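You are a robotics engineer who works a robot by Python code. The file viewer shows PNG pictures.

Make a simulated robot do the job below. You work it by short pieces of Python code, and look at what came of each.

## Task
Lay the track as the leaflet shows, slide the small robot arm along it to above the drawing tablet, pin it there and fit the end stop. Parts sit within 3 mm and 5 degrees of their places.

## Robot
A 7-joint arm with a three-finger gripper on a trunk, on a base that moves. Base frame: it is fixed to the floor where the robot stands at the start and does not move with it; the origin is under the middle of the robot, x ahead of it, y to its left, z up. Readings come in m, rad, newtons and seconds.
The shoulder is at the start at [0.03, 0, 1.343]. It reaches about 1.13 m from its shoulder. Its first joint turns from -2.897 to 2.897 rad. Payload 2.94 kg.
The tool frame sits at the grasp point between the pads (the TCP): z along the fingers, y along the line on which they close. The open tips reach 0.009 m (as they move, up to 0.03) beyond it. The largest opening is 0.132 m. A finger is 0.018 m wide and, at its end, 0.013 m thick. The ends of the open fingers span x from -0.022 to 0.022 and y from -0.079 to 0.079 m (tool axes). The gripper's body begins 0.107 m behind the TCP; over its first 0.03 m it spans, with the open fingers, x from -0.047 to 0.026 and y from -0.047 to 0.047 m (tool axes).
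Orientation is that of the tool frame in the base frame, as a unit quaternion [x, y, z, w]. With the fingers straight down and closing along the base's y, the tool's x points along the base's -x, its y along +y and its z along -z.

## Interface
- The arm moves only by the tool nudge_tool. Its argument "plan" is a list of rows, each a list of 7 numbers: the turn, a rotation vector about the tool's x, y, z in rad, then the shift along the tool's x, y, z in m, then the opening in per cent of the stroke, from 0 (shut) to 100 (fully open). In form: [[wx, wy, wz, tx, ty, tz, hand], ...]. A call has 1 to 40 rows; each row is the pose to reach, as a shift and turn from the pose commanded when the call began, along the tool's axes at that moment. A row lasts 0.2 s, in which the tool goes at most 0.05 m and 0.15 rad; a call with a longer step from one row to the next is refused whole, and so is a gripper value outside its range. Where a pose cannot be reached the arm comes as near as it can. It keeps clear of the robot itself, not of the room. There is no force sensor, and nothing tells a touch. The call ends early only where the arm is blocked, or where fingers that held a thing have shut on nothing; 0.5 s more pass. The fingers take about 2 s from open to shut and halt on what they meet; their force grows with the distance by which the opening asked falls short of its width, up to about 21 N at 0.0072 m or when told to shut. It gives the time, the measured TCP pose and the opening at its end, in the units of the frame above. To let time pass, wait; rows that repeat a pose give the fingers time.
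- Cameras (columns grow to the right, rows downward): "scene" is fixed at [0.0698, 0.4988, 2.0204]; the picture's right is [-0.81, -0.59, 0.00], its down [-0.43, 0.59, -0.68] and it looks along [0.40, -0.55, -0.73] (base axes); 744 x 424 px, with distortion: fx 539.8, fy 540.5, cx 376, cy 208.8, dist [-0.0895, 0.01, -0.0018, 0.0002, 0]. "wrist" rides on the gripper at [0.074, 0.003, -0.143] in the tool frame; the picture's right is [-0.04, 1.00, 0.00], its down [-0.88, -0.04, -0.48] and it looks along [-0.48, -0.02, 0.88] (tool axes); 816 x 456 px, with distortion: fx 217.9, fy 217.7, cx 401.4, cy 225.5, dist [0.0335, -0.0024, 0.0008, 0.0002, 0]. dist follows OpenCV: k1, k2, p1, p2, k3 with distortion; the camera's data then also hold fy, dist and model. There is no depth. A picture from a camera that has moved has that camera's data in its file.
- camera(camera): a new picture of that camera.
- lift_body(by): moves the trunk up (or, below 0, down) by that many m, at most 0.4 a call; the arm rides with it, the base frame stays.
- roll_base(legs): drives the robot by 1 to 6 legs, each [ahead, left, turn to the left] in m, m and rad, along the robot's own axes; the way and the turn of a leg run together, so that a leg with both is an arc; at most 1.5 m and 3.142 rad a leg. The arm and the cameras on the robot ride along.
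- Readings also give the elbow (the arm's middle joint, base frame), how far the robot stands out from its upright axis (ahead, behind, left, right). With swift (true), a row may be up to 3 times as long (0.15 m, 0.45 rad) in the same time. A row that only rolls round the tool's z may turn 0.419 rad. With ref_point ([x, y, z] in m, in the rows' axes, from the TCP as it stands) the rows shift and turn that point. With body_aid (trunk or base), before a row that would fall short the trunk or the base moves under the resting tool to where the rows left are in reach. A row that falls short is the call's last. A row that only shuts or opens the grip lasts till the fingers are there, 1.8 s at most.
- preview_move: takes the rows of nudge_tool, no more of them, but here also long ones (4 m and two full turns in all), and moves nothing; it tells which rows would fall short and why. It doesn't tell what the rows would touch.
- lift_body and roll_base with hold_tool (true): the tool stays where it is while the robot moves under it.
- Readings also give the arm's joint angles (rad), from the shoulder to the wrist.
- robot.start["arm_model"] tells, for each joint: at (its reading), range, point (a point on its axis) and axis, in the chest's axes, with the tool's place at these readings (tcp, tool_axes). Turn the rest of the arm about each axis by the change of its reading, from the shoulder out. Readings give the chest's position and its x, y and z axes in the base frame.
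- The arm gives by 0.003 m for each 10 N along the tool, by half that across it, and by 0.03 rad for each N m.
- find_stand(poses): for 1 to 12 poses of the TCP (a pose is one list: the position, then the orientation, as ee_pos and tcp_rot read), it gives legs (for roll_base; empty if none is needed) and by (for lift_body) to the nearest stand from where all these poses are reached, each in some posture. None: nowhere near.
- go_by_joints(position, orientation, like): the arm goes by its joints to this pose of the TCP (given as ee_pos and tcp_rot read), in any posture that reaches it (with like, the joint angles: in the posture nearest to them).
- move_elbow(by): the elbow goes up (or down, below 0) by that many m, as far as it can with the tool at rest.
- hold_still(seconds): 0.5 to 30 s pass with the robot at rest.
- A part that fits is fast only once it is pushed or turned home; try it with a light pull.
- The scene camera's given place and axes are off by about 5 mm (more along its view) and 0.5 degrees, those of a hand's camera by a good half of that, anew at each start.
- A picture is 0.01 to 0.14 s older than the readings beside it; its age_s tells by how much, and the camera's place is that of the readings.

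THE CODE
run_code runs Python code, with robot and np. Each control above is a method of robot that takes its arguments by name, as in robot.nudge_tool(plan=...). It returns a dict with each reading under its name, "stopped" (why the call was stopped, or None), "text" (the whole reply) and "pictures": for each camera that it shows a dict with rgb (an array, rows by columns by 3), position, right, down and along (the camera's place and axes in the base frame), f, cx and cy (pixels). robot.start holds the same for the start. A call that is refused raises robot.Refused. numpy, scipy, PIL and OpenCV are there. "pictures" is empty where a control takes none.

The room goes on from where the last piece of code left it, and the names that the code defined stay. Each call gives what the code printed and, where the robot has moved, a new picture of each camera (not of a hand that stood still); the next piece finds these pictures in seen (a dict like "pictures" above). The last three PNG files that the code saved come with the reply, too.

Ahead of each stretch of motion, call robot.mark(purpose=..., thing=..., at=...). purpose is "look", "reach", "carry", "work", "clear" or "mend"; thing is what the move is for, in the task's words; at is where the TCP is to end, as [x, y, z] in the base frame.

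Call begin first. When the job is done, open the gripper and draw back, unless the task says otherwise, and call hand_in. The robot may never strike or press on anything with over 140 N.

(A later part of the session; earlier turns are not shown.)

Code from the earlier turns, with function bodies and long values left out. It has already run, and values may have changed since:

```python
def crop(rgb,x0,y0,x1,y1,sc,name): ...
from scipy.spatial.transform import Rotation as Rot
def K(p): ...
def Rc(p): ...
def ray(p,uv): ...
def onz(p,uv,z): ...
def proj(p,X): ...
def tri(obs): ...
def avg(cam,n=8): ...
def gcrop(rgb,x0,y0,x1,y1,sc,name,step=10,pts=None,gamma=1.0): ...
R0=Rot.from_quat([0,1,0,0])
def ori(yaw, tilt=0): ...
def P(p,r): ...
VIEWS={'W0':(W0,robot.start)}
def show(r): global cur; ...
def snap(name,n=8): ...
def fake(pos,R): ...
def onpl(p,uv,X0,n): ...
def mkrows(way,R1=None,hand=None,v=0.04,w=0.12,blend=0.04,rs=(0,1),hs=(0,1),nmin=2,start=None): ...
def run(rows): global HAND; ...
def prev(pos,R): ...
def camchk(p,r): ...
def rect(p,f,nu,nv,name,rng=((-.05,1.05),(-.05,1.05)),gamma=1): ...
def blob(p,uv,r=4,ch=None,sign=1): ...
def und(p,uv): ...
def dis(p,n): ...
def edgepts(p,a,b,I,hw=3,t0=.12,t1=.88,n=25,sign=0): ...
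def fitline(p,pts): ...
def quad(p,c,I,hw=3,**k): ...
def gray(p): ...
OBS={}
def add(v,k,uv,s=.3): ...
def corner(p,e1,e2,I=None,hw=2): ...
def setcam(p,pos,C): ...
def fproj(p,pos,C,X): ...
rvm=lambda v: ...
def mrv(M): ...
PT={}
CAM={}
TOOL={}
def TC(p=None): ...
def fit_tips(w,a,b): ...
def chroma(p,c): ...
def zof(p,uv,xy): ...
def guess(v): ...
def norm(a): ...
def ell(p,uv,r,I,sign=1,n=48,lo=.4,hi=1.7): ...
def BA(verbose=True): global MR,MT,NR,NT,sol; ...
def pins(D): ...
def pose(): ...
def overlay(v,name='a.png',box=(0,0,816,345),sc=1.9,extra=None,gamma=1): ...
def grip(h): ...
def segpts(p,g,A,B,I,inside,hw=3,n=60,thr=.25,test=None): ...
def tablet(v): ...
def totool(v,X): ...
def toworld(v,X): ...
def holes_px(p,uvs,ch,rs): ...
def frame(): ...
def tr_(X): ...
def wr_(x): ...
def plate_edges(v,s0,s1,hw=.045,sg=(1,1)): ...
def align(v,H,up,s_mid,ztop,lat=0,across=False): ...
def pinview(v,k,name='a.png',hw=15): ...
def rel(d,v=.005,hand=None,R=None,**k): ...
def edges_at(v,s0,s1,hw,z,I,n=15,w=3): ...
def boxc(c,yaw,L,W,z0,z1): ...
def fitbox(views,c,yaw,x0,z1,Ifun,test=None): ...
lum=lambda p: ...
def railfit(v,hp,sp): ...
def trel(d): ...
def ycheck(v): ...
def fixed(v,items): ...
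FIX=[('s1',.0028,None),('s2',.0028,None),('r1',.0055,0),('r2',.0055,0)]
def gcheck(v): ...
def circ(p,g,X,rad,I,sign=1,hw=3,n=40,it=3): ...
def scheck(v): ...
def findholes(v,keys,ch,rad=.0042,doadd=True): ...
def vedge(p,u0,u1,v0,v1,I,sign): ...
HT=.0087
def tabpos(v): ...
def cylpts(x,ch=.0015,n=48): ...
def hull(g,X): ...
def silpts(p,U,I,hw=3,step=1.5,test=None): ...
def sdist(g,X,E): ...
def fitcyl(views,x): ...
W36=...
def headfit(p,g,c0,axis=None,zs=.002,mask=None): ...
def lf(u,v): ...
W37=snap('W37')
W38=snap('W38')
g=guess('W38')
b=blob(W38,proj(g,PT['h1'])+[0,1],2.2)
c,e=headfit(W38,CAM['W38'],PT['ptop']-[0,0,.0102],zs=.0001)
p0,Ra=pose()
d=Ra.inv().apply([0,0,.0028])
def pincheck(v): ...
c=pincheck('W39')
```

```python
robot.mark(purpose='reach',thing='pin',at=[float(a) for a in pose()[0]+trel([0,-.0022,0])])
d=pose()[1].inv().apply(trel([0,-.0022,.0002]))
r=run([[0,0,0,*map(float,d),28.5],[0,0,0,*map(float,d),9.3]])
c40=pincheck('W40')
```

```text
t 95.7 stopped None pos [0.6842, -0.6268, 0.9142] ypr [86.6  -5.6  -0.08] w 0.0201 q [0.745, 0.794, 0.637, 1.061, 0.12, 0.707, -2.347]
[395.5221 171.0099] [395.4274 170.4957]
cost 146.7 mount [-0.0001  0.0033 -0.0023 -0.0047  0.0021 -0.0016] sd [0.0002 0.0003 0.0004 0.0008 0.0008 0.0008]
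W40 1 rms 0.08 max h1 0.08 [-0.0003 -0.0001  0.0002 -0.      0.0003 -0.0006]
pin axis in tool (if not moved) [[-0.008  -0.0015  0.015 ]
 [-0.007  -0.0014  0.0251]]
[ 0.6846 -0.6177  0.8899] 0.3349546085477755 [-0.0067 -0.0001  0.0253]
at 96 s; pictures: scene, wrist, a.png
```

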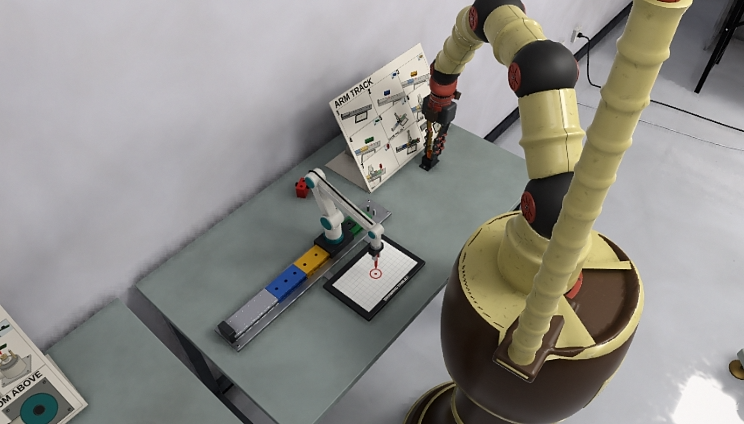

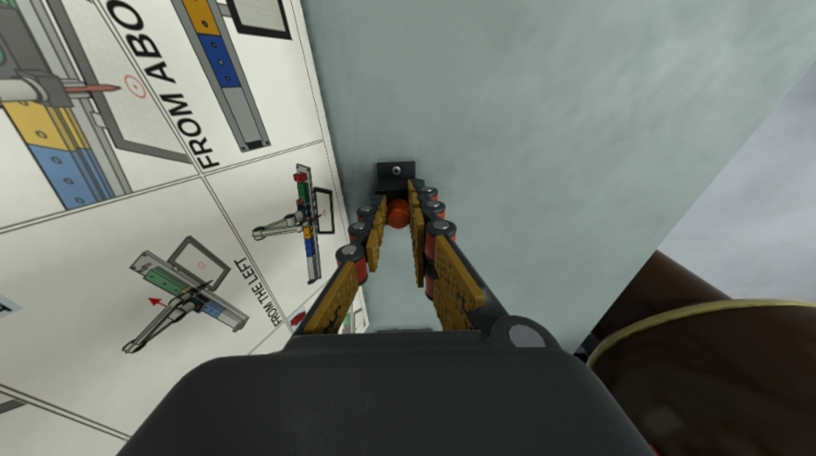

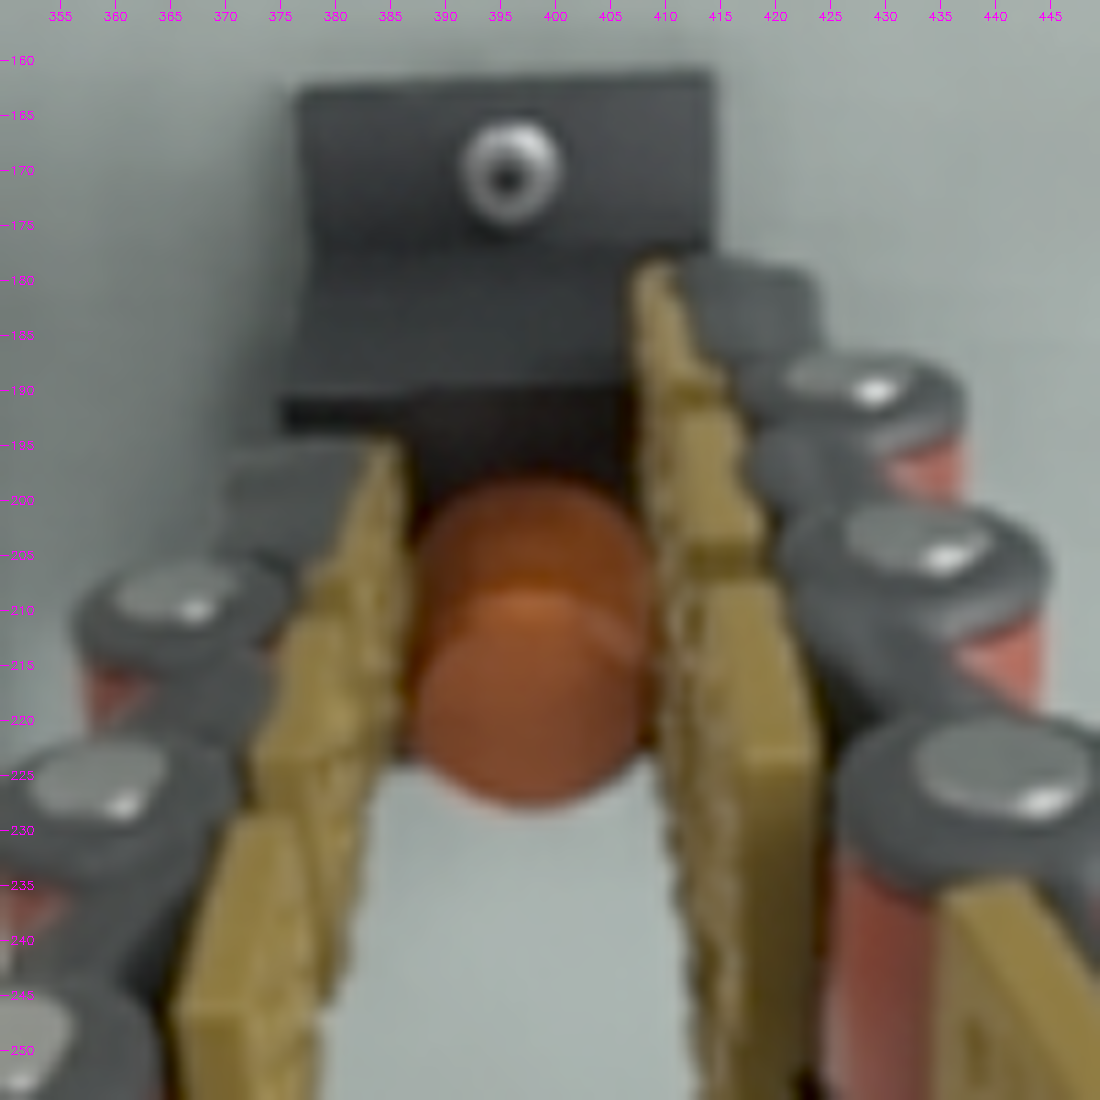

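```python
p0=pose()[0]; tabW=wr_([-.0001,-.2725,PT['gg2'][2]+HT])
robot.mark(purpose='carry',thing='pin',at=[float(a) for a in tabW+[0,-.009,.035]])
r=run(mkrows([p0+[.0006,0,.005],p0+[.0006,0,.052]],v=.01,blend=.002))
W41=snap('W41'); S41=avg('scene',8)
gcrop(W41['rgb'],355,145,440,240,12,'a.png',5,gamma=.6); gcrop(S41['rgb'],410,110,460,175,16,'b.png',5,gamma=.6)
```

```text
t 97.9 stopped None pos [0.6851, -0.6255, 0.9669] ypr [86.5  -5.92  0.26] w 0.0201 q [0.744, 0.71, 0.621, 1.107, 0.113, 0.77, -2.335]
at 98 s; pictures: scene, wrist, a.png, b.png
```

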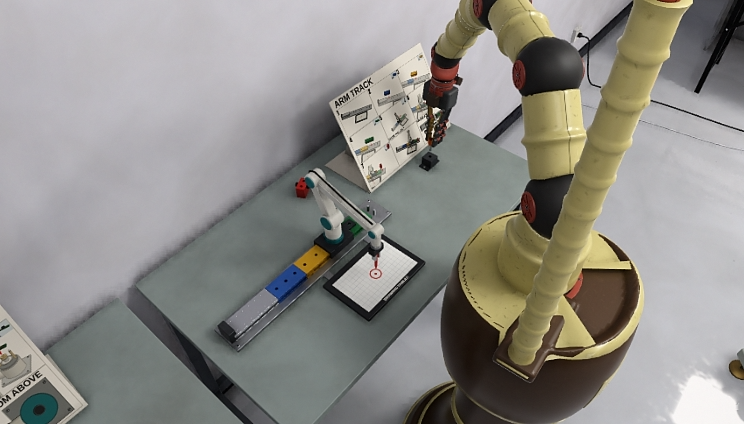

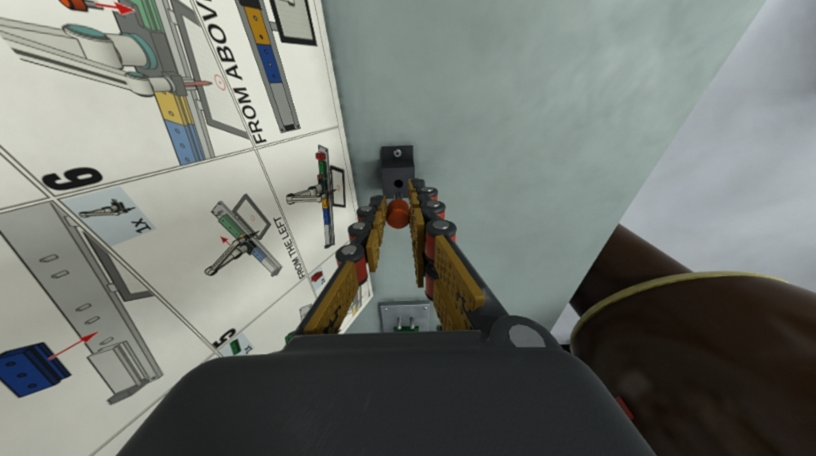

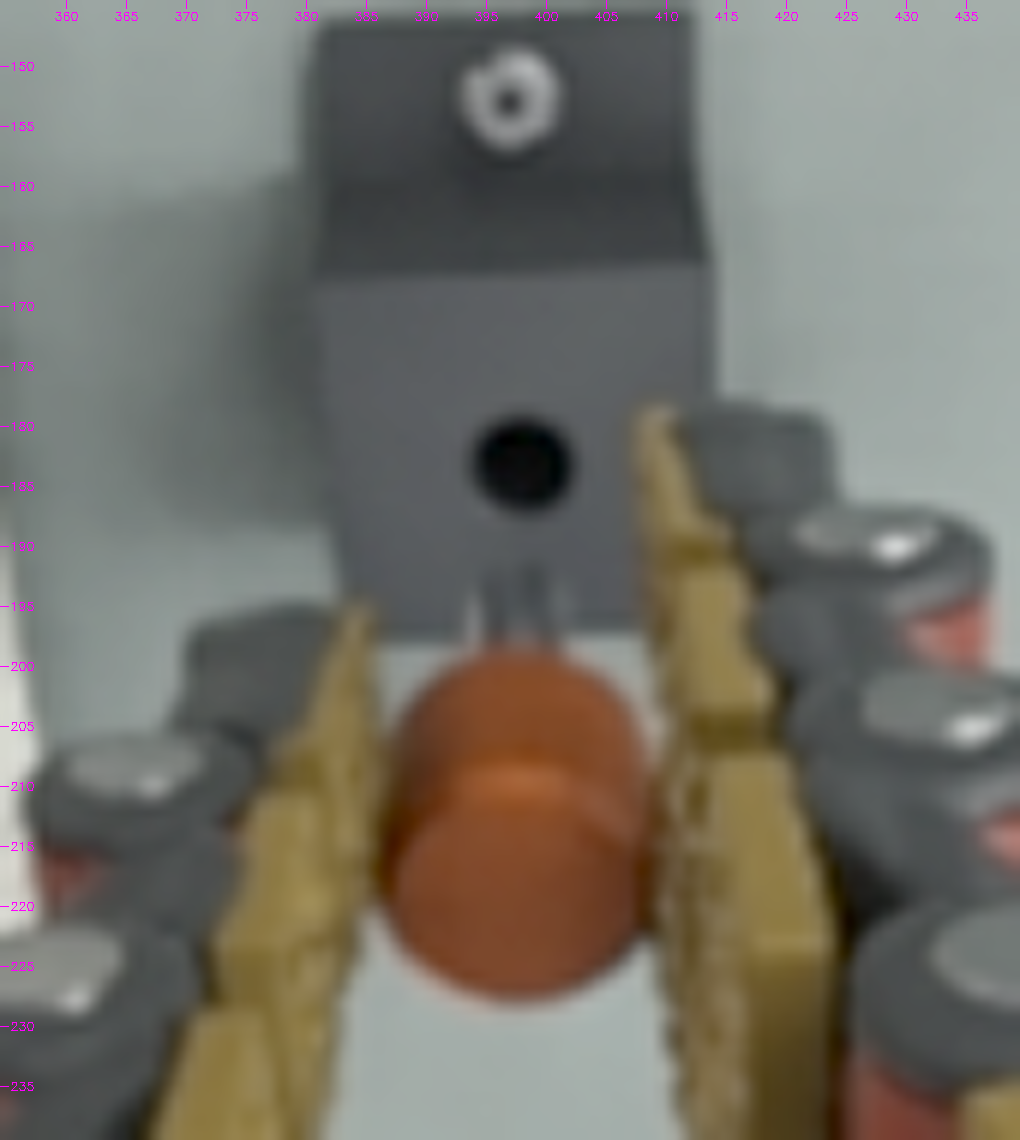

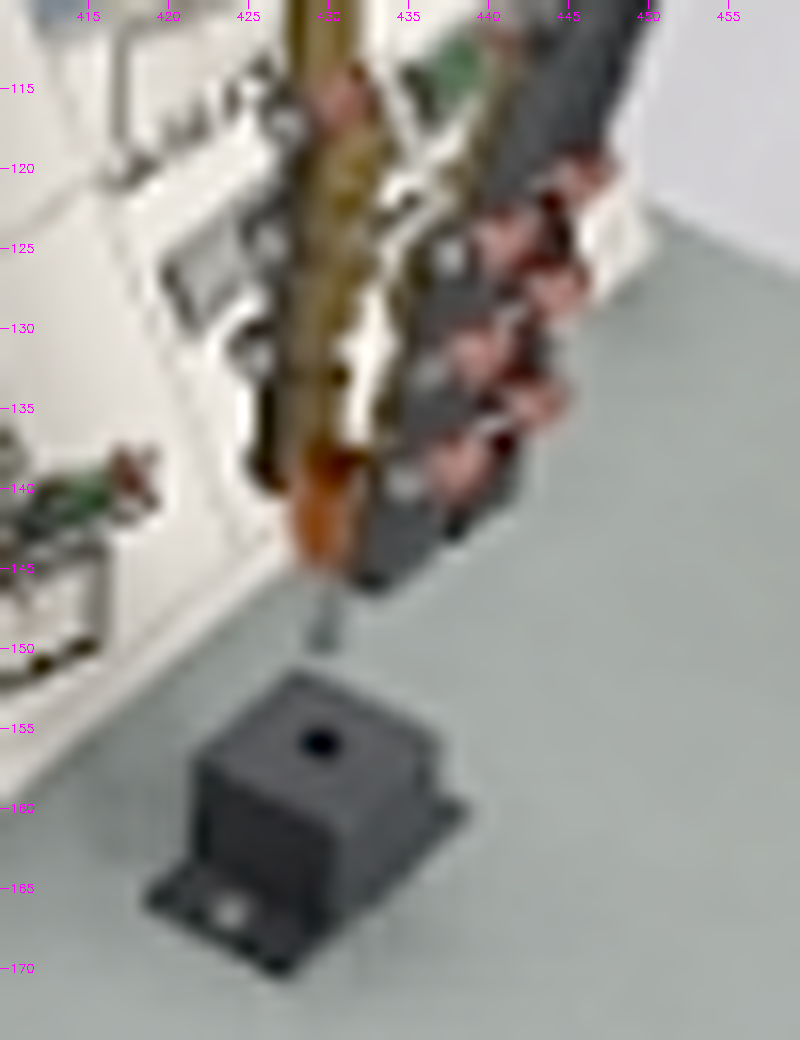

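```python
add('W41','hh',blob(W41,(398,183.2),5.5)); add('S0','hh',blob(S41,(429.5,156),2.5)); add('W41','h1',blob(W41,(397,153),2)-[0,.5],.4)
BA(False); print(PT['hh'],PT['ptop'])
DN=TOOL['W40'][1].T@[0,0,-1.]; HC=c40.copy(); print(DN)
for L in (.024,.026,.028,.030):
    T=HC+DN*(.0102+L); print(L,T,proj(TC(),T),proj(TC(),T+[.0027,0,0]),proj(CAM['S0'],toworld('W41',T)))
print('head in scene',proj(CAM['S0'],toworld('W41',[HC-DN*.0102,HC+DN*.0102])))
TIP=HC+DN*(.0102+.027)
Rp=Rot.align_vectors([[0,0,-1],trel([-1,0,0])],[DN,[0,1,0]],weights=[1e3,1])[0]; print((Rp*R0.inv()).as_euler('ZYX',degrees=True))
tabW=wr_([-.0001,-.2725,PT['gg2'][2]+HT]); t=tabW+[0,0,.008]-Rp.apply(TIP); print(t,tr_(t))
print('body corner',tr_(t+Rp.apply([-.047,0,-.107])))
r=run(mkrows([t+[0,0,.014],t],Rp,v=.035,blend=.012))
W42=snap('W42'); tablet('W42'); findholes('W42',['gg3'],1); fixed('W42',FIX); BA(False); S42=avg('scene',8)
print('tip',tr_(toworld('W42',TIP)),'axis',TOOL['W42'][1]@DN)
gcrop(W42['rgb'],355,145,440,240,12,'a.png',5,gamma=.6,pts=proj(CAM['W42'],tabW)); gcrop(S42['rgb'],290,130,400,260,9,'b.png',gamma=.7)
```

```text
cost 149.6 mount [-0.0001  0.0033 -0.0023 -0.0047  0.0021 -0.0016] sd [0.0002 0.0003 0.0004 0.0008 0.0008 0.0008]
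W41 2 rms 0.25 max h1 0.35 [-0.0003 -0.0002 -0.0001  0.0024  0.0003 -0.0005]
[ 0.6851 -0.6173  0.8809] [ 0.6859 -0.6175  0.9003]
[0.0973 0.0013 0.9953]
0.024 [-0.0034 -0.      0.0594] [397.8778 195.4261] [397.7431 192.8424] [430.0647 149.6399]
0.026 [-0.0032 -0.      0.0613] [397.8965 194.5281] [397.763  191.9586] [430.0172 150.1294]
0.028 [-0.003  -0.      0.0633] [397.9149 193.6436] [397.7825 191.0881] [429.9698 150.6181]
0.03 [-0.0028 -0.      0.0653] [397.9331 192.7723] [397.8017 190.2306] [429.9224 151.1059]
head in scene [[431.1382 138.5535]
 [430.6403 143.6998]]
[86.4859 -5.5819 -0.074 ]
[ 0.7076 -0.2481  0.961 ] [-0.0002 -0.2817  0.961 ]
body corner [-0.0003 -0.2453  1.0721]
t 102.0 stopped None pos [0.7087, -0.2508, 0.9598] ypr [86.44 -5.52 -0.15] w 0.0201 q [0.157, 0.403, 0.817, 1.487, 0.23, 0.445, -1.873]
T0 48 60 [480.4 144.6] [480.8 144.2] 0.08
T1 60 32 [608.3 137.6] [608.9 137.3] 0.1
T2 32 47 [542.5 276.2] [542.5 276.4] 0.3
T3 47 48 [459.2 277.9] [459.4 277.4] 0.33
dot [517.1 222.8] [517.4 222.6]
gg3 [395.5 139.1] [396. 139.] 8.4 True
s1 [ 0.3 -0.2] True; s2 [ 0.5 -0.4] True; r1 [0.4 0.3] True; r2 [0.6 0.3] True; 
cost 154.4 mount [-0.0001  0.0032 -0.0023 -0.0046  0.0021 -0.0015] sd [0.0002 0.0003 0.0004 0.0008 0.0008 0.0008]
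W42 10 rms 0.23 max T2 0.56 [-0.0009  0.0001 -0.0006  0.0003 -0.0009 -0.0022]
tip [ 0.0003 -0.2751  0.8975] axis [ 0.0019 -0.0004 -1.    ]
at 102 s; pictures: scene, wrist, a.png, b.png
```

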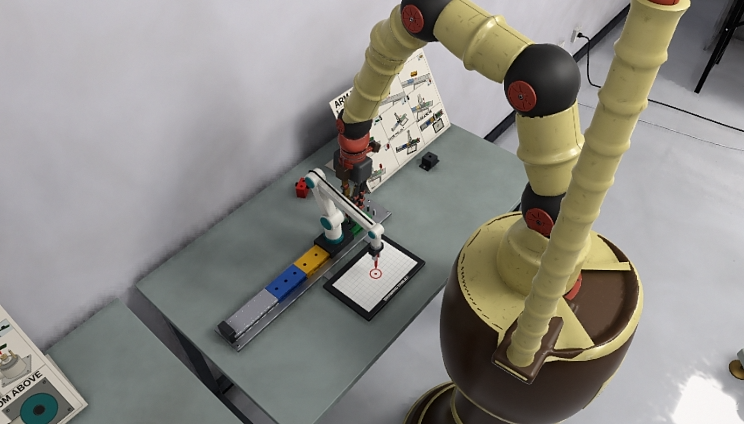

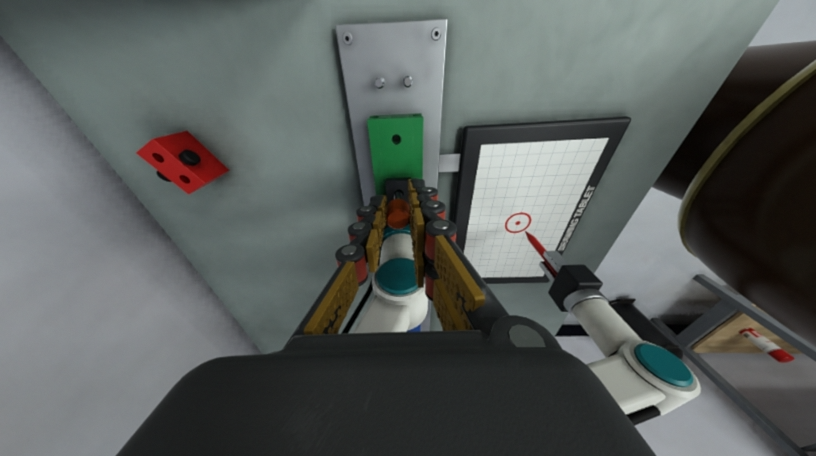

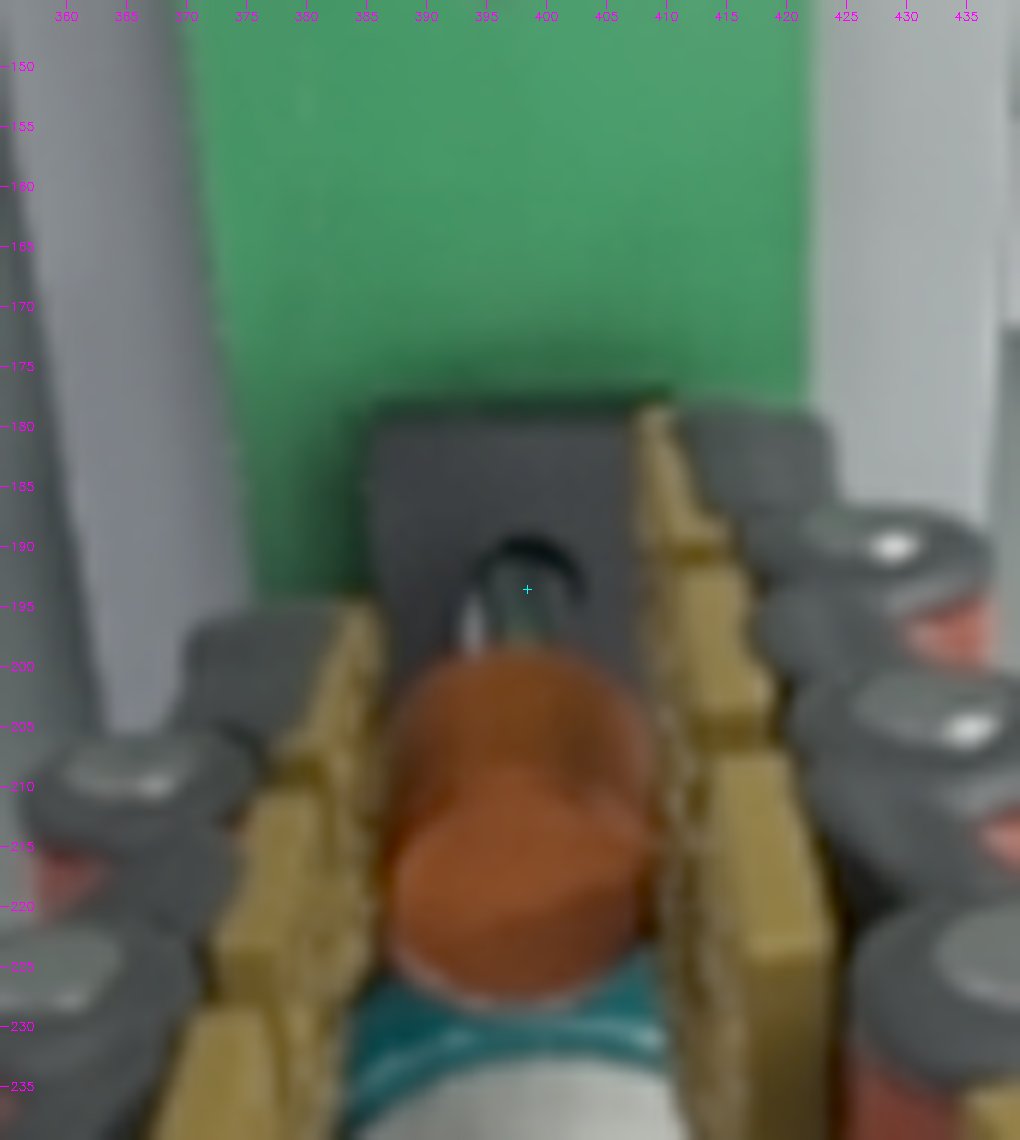

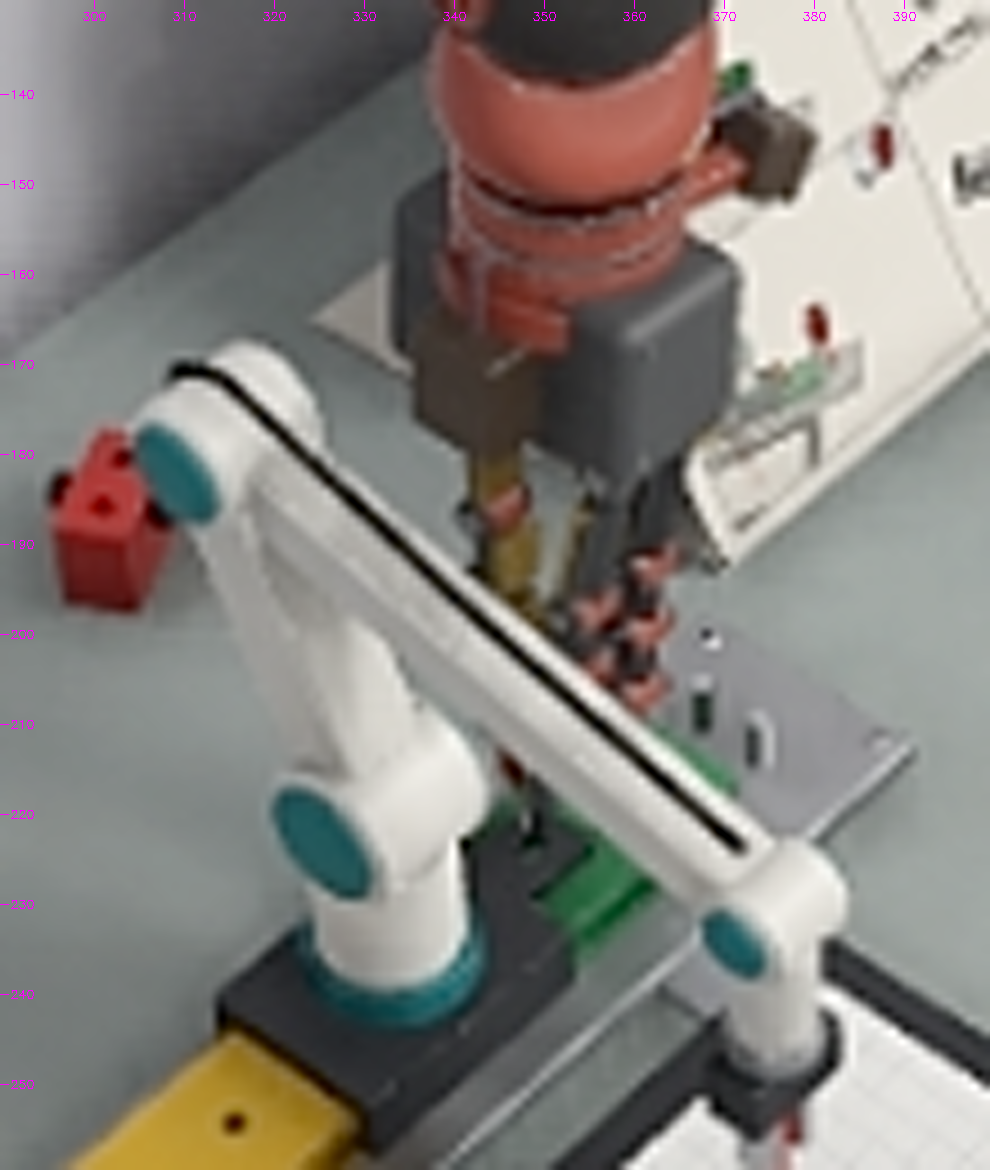

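```python
TIP=TIP+[0,-.0003,0]
r=run(rel(trel([-.0007,.0024,-.0042]),v=.003))
def tipcheck(v):
    W=snap(v); tablet(v); findholes(v,['gg3'],1); fixed(v,FIX); BA(False)
    c,e=headfit(W,TC(),HC,DN,zs=.0001); print('head shift',c-HC,e)
    print('tip',tr_(toworld(v,TIP)),'axis',TOOL[v][1]@DN,'tab',tr_(tabW))
    gcrop(W['rgb'],355,145,440,240,12,'a.png',5,gamma=.6); return tr_(toworld(v,TIP))
tp=tipcheck('W43')
```

```text
t 103.3 stopped None pos [0.7067, -0.2472, 0.9554] ypr [86.44 -5.52 -0.15] w 0.0201 q [0.15, 0.407, 0.82, 1.489, 0.234, 0.438, -1.871]
T0 48 60 [480.7 141.2] [481.1 141.3] 0.08
T1 60 31 [611.9 133.8] [611.9 134.3] 0.09
T2 31 47 [543.7 276.2] [543.6 276.3] 0.34
T3 47 48 [458.9 277.9] [459.3 277.5] 0.33
dot [518.  221.6] [518.2 221.6]
gg3 [393.3 135.1] [394.3 135.6] 8.4 True
s1 [1.3 1. ] True; s2 [0.8 1. ] True; r1 [2.1 0.5] True; r2 [2.1 0.4] True; 
cost 158.9 mount [-0.0001  0.0033 -0.0023 -0.0047  0.002  -0.0016] sd [0.0002 0.0003 0.0004 0.0008 0.0008 0.0008]
W43 10 rms 0.2 max T2 0.41 [-0.0001  0.0004  0.0004  0.0004 -0.0005 -0.0026]
head shift [-0.0002  0.0001  0.0001] 0.35151913137409174
tip [-0.0008 -0.2713  0.8941] axis [ 0.002  -0.0007 -1.    ] tab [-0.0001 -0.2725  0.8913]
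at 103 s; pictures: scene, wrist, a.png
```

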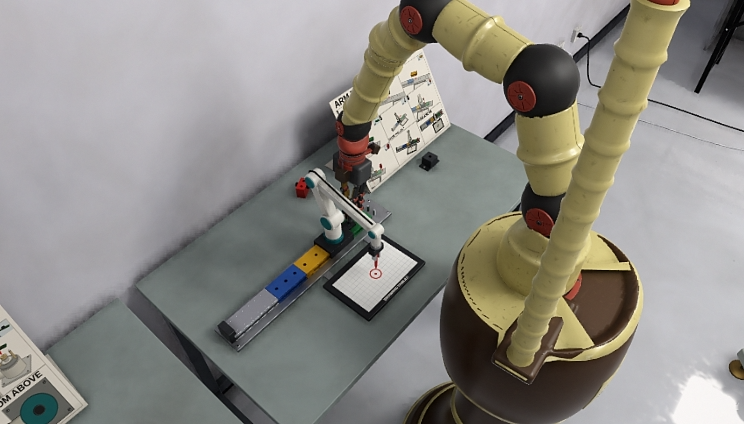

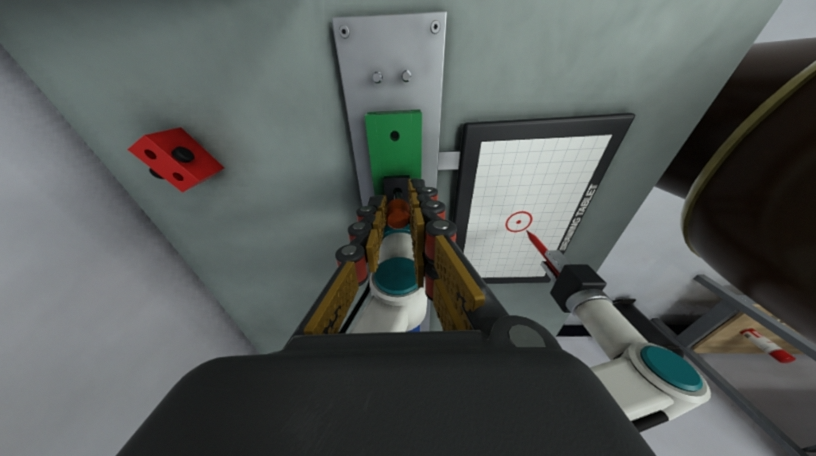

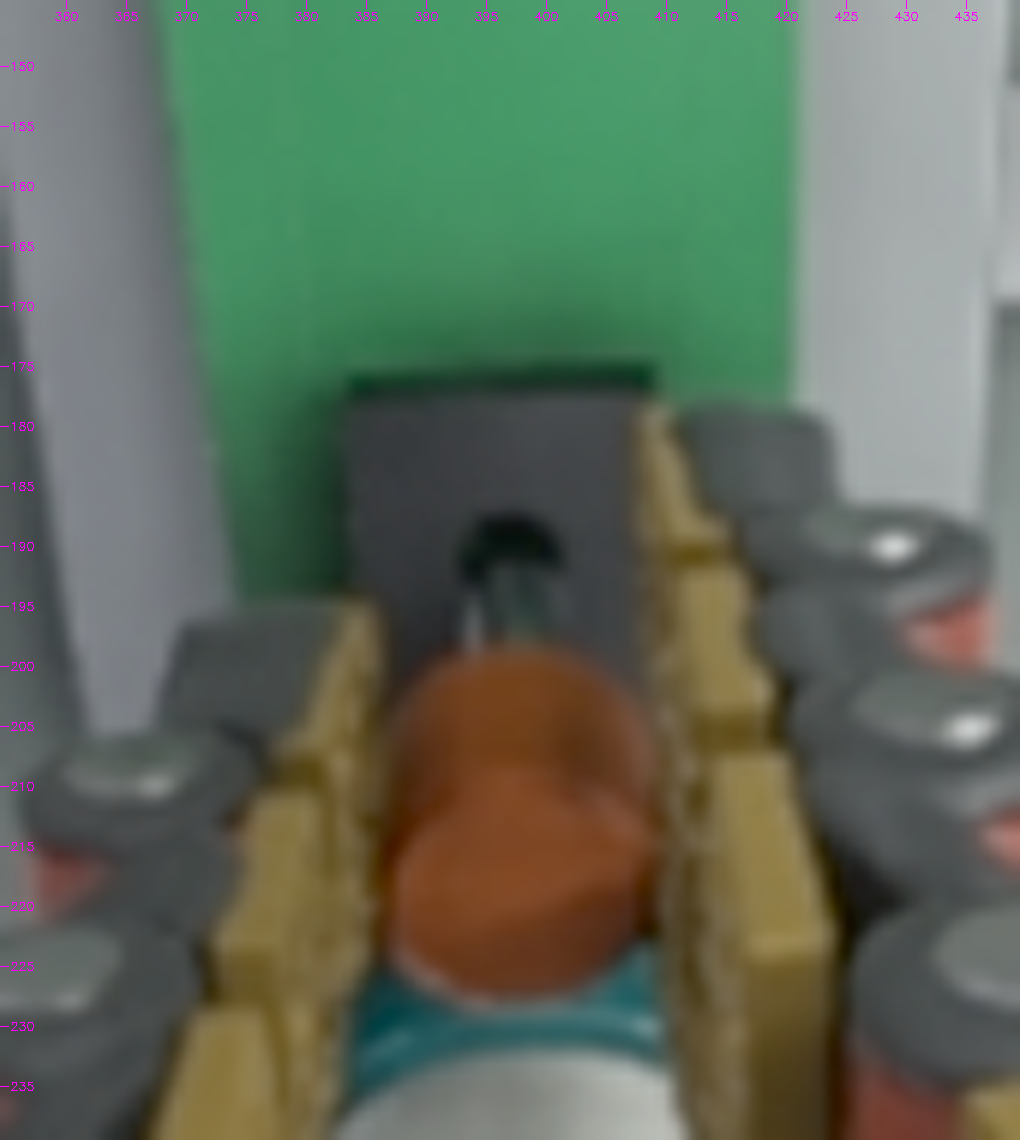

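```python
p0=pose()[0]
robot.mark(purpose='work',thing='pin',at=[float(a) for a in p0+trel([.0006,-.0012,-.029])])
r=run(mkrows([p0+trel([.0004,-.0009,-.0012]),p0+trel([.0004,-.0009,-.0065])],v=.002,blend=.0005))
tp=tipcheck('W44'); print('expected z',.8941-.0065)
```

```text
t 104.7 stopped None pos [0.7072, -0.2486, 0.9501] ypr [86.44 -5.44 -0.24] w 0.0201 q [0.152, 0.419, 0.824, 1.48, 0.234, 0.431, -1.874]
T0 48 60 [483.4 143.4] [483.2 144.4] 0.07
T1 60 40 [617.5 136.1] [616.9 137.1] 0.07
T2 40 47 [546.4 279.4] [546.1 280. ] 0.11
T3 47 48 [460.5 281. ] [460.4 281.7] 0.34
dot [520.8 224.6] [520.7 225.3]
gg3 [394.7 137.5] [394.7 139. ] 8.4 True
s1 [0.1 2.1] True; s2 [-0.3  2. ] True; r1 [0.4 1.9] True; r2 [0.1 1.6] True; 
cost 162.5 mount [-0.0001  0.0032 -0.0023 -0.0045  0.002  -0.0016] sd [0.0002 0.0003 0.0004 0.0007 0.0008 0.0008]
W44 10 rms 0.13 max T2 0.21 [-0.0002  0.0003 -0.0003 -0.0006 -0.0008 -0.0022]
head shift [-0.0003  0.      0.    ] 0.3407498586609279
tip [-0.0003 -0.2728  0.888 ] axis [ 0.0023 -0.0018 -1.    ] tab [-0.0001 -0.2725  0.8913]
expected z 0.8876000000000001
at 105 s; pictures: scene, wrist, a.png
```

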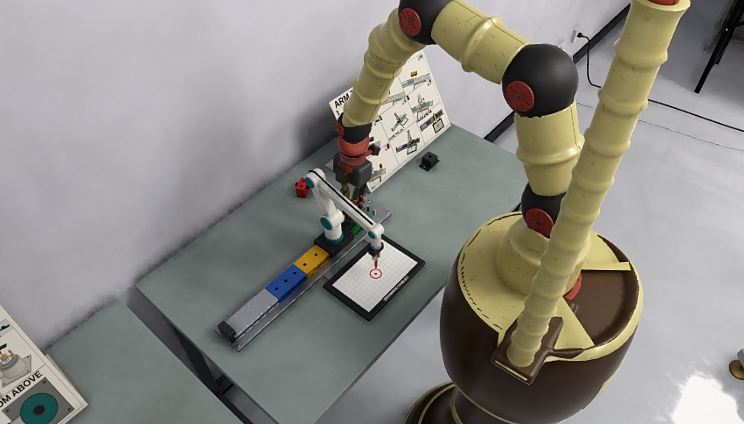

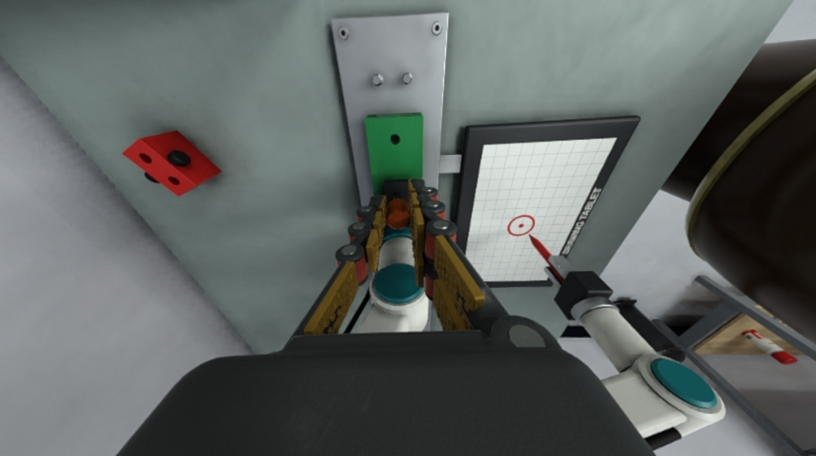

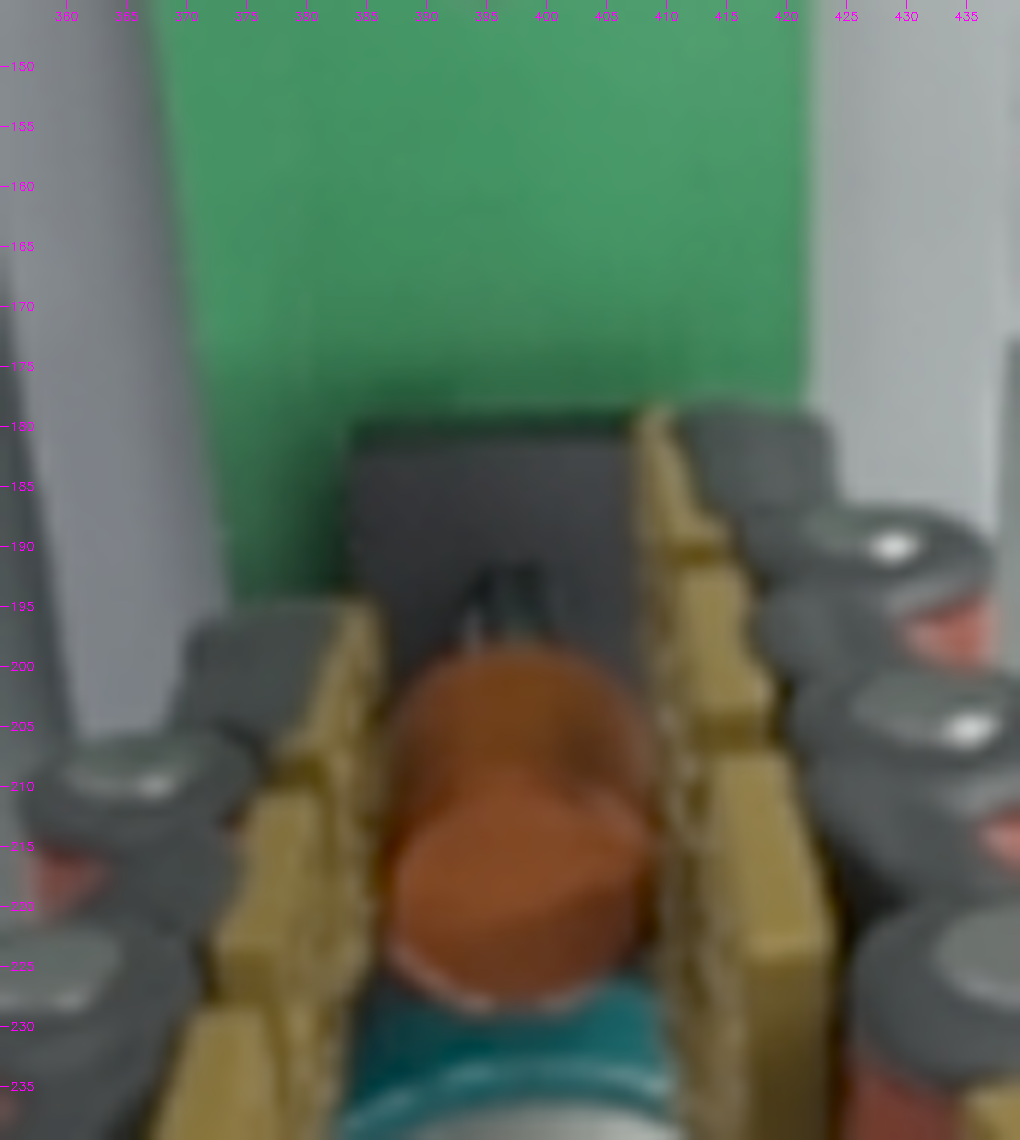

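```python
r=run(rel(trel([.0001,.0002,-.010]),v=.004))
tp=tipcheck('W45'); c,e=headfit(VIEWS['W45'][0],TC(),HC,DN,zs=.0001)
if tp[2]<.8795 and np.linalg.norm(c-HC)<.0009:
    r=run(rel(trel([0,0,-.0165]),v=.005))
    tp=tipcheck('W46'); print('commanded tip z',.888-.0265,'head bottom',toworld('W46',HC+DN*.0102)[2])
    S46=avg('scene',8); gcrop(S46['rgb'],310,180,390,250,14,'b.png',gamma=.7)
```

```text
t 105.7 stopped None pos [0.708, -0.2472, 0.9422] ypr [86.44 -5.52 -0.15] w 0.0201 q [0.15, 0.435, 0.829, 1.468, 0.241, 0.422, -1.88]
T0 47 60 [487.  145.1] [485.9 145.4] 0.07
T1 60 41 [625.7 137.7] [624.4 138. ] 0.08
T2 41 46 [549.9 283.4] [549.3 283.5] 0.11
T3 46 47 [462.2 284.9] [461.7 285.3] 0.37
dot [524.5 228.1] [523.9 228.2]
gg3 [395.6 139.2] [394.7 139.9] 8.4 True
s1 [-1.4  1.1] True; s2 [-1.6  1. ] True; r1 [-0.7  1.3] True; r2 [-0.6  1.1] True; 
cost 166.3 mount [-0.0001  0.0032 -0.0023 -0.0045  0.0021 -0.0015] sd [0.0002 0.0003 0.0004 0.0007 0.0008 0.0007]
W45 10 rms 0.11 max T3 0.22 [-0.0007 -0.0002 -0.0002 -0.0005 -0.0002 -0.0027]
head shift [-0.0005  0.0001  0.    ] 0.43730641620740585
tip [-0.0001 -0.2718  0.8802] axis [ 0.0011 -0.001  -1.    ] tab [-0.0001 -0.2725  0.8913]
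at 106 s; pictures: scene, wrist, a.png
```

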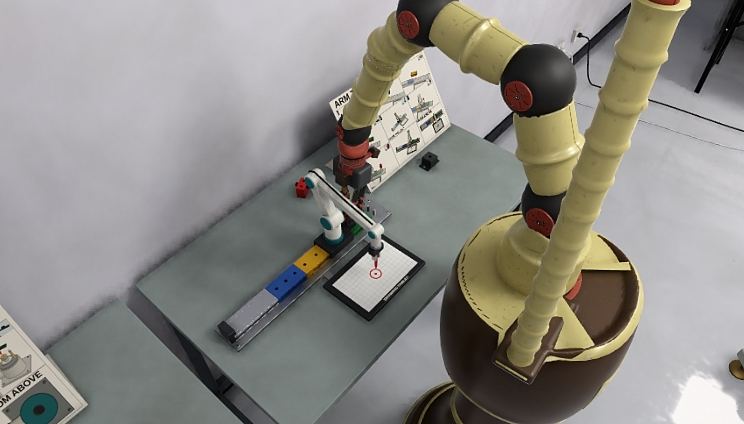

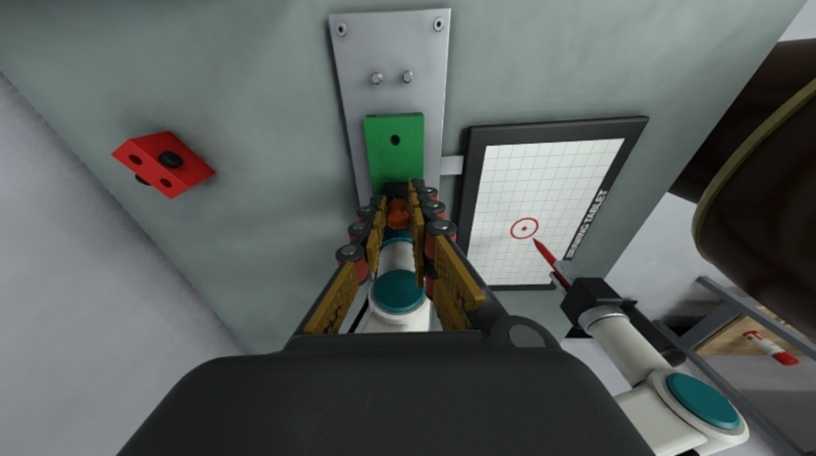

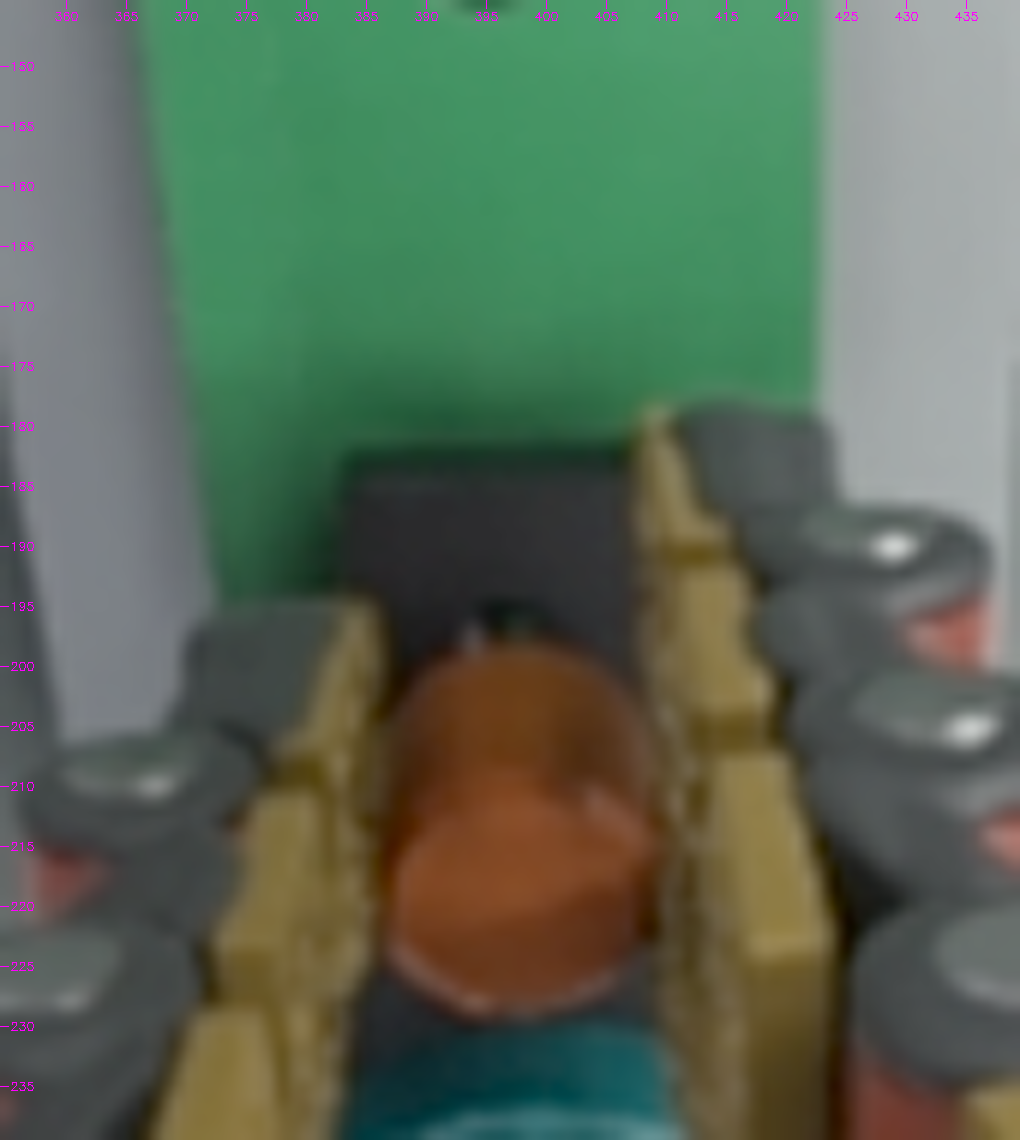

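```python
r=run(rel(trel([0,-.0006,-.0035]),v=.002))
tp=tipcheck('W46'); c,e=headfit(VIEWS['W46'][0],TC(),HC,DN,zs=.0001)
if tp[2]<.8778 and np.linalg.norm(c-HC)<.0009:
    r=run(rel(trel([0,-.0002,-.0135]),v=.005))
    tp=tipcheck('W47'); print('commanded tip z',.888-.027,'head bottom',toworld('W47',HC+DN*.0102)[2])
    S47=avg('scene',8); gcrop(S47['rgb'],310,180,390,250,14,'b.png',gamma=.7)
```

```text
t 106.4 stopped None pos [0.7069, -0.2478, 0.9376] ypr [86.6  -5.68 -0.16] w 0.0201 q [0.154, 0.443, 0.833, 1.463, 0.25, 0.417, -1.89]
T0 46 60 [487.  146.3] [487.9 147.1] 0.08
T1 60 39 [628.4 138.8] [629.5 139.1] 0.08
T2 39 45 [550.6 285.8] [551.2 286.2] 0.08
T3 45 46 [461.9 287.4] [462.5 287.7] 0.38
dot [525.1 230.2] [525.8 230.7]
gg3 [393.6 140.5] [394.6 141.4] 8.4 True
s1 [1.1 1.3] True; s2 [1.  1.2] True; r1 [1.4 1.4] True; r2 [1.4 1.3] True; 
cost 169.7 mount [-0.0001  0.0032 -0.0024 -0.0044  0.0021 -0.0015] sd [0.0002 0.0003 0.0004 0.0007 0.0008 0.0007]
W46 10 rms 0.13 max T1 0.2 [ 0.0004  0.0002 -0.0008 -0.      0.0003 -0.0002]
head shift [-0.0004  0.0001  0.    ] 0.33472993381209015
tip [-0.0001 -0.2718  0.8751] axis [ 0.0015  0.0013 -1.    ] tab [-0.0001 -0.2725  0.8913]
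t 107.4 stopped None pos [0.7077, -0.2482, 0.9267] ypr [86.61 -5.69 -0.32] w 0.0201 q [0.152, 0.464, 0.84, 1.445, 0.255, 0.405, -1.895]
T0 44 60 [491.8 151.7] [491.6 150.4] 0.1
T1 60 48 [639.9 144. ] [640.1 142.3] 0.09
T2 48 43 [555.7 293.3] [555.9 292.6] 0.07
T3 43 44 [464.3 294.6] [464.3 293.8] 0.45
dot [530.2 237.2] [530.3 236.1]
gg3 [394.5 146.4] [394.4 144.9] 8.4 True
s1 [-0.3 -1.5] True; s2 [-0.4 -1.8] True; r1 [ 0.7 -1.1] True; r2 [ 0.6 -1. ] True; 
cost 172.7 mount [-0.0001  0.0032 -0.0024 -0.0044  0.002  -0.0015] sd [0.0002 0.0003 0.0004 0.0007 0.0008 0.0007]
W47 10 rms 0.12 max T2 0.2 [-0.0004  0.0002 -0.0001 -0.0006 -0.0004 -0.0001]
head shift [-0.0004  0.0001  0.0001] 0.4166303035736121
tip [ 0.0001 -0.2722  0.8649] axis [ 0.0037  0.002  -1.    ] tab [-0.0001 -0.2725  0.8913]
commanded tip z 0.861 head bottom 0.8918902247132837
at 107 s; pictures: scene, wrist, a.png, b.png
```

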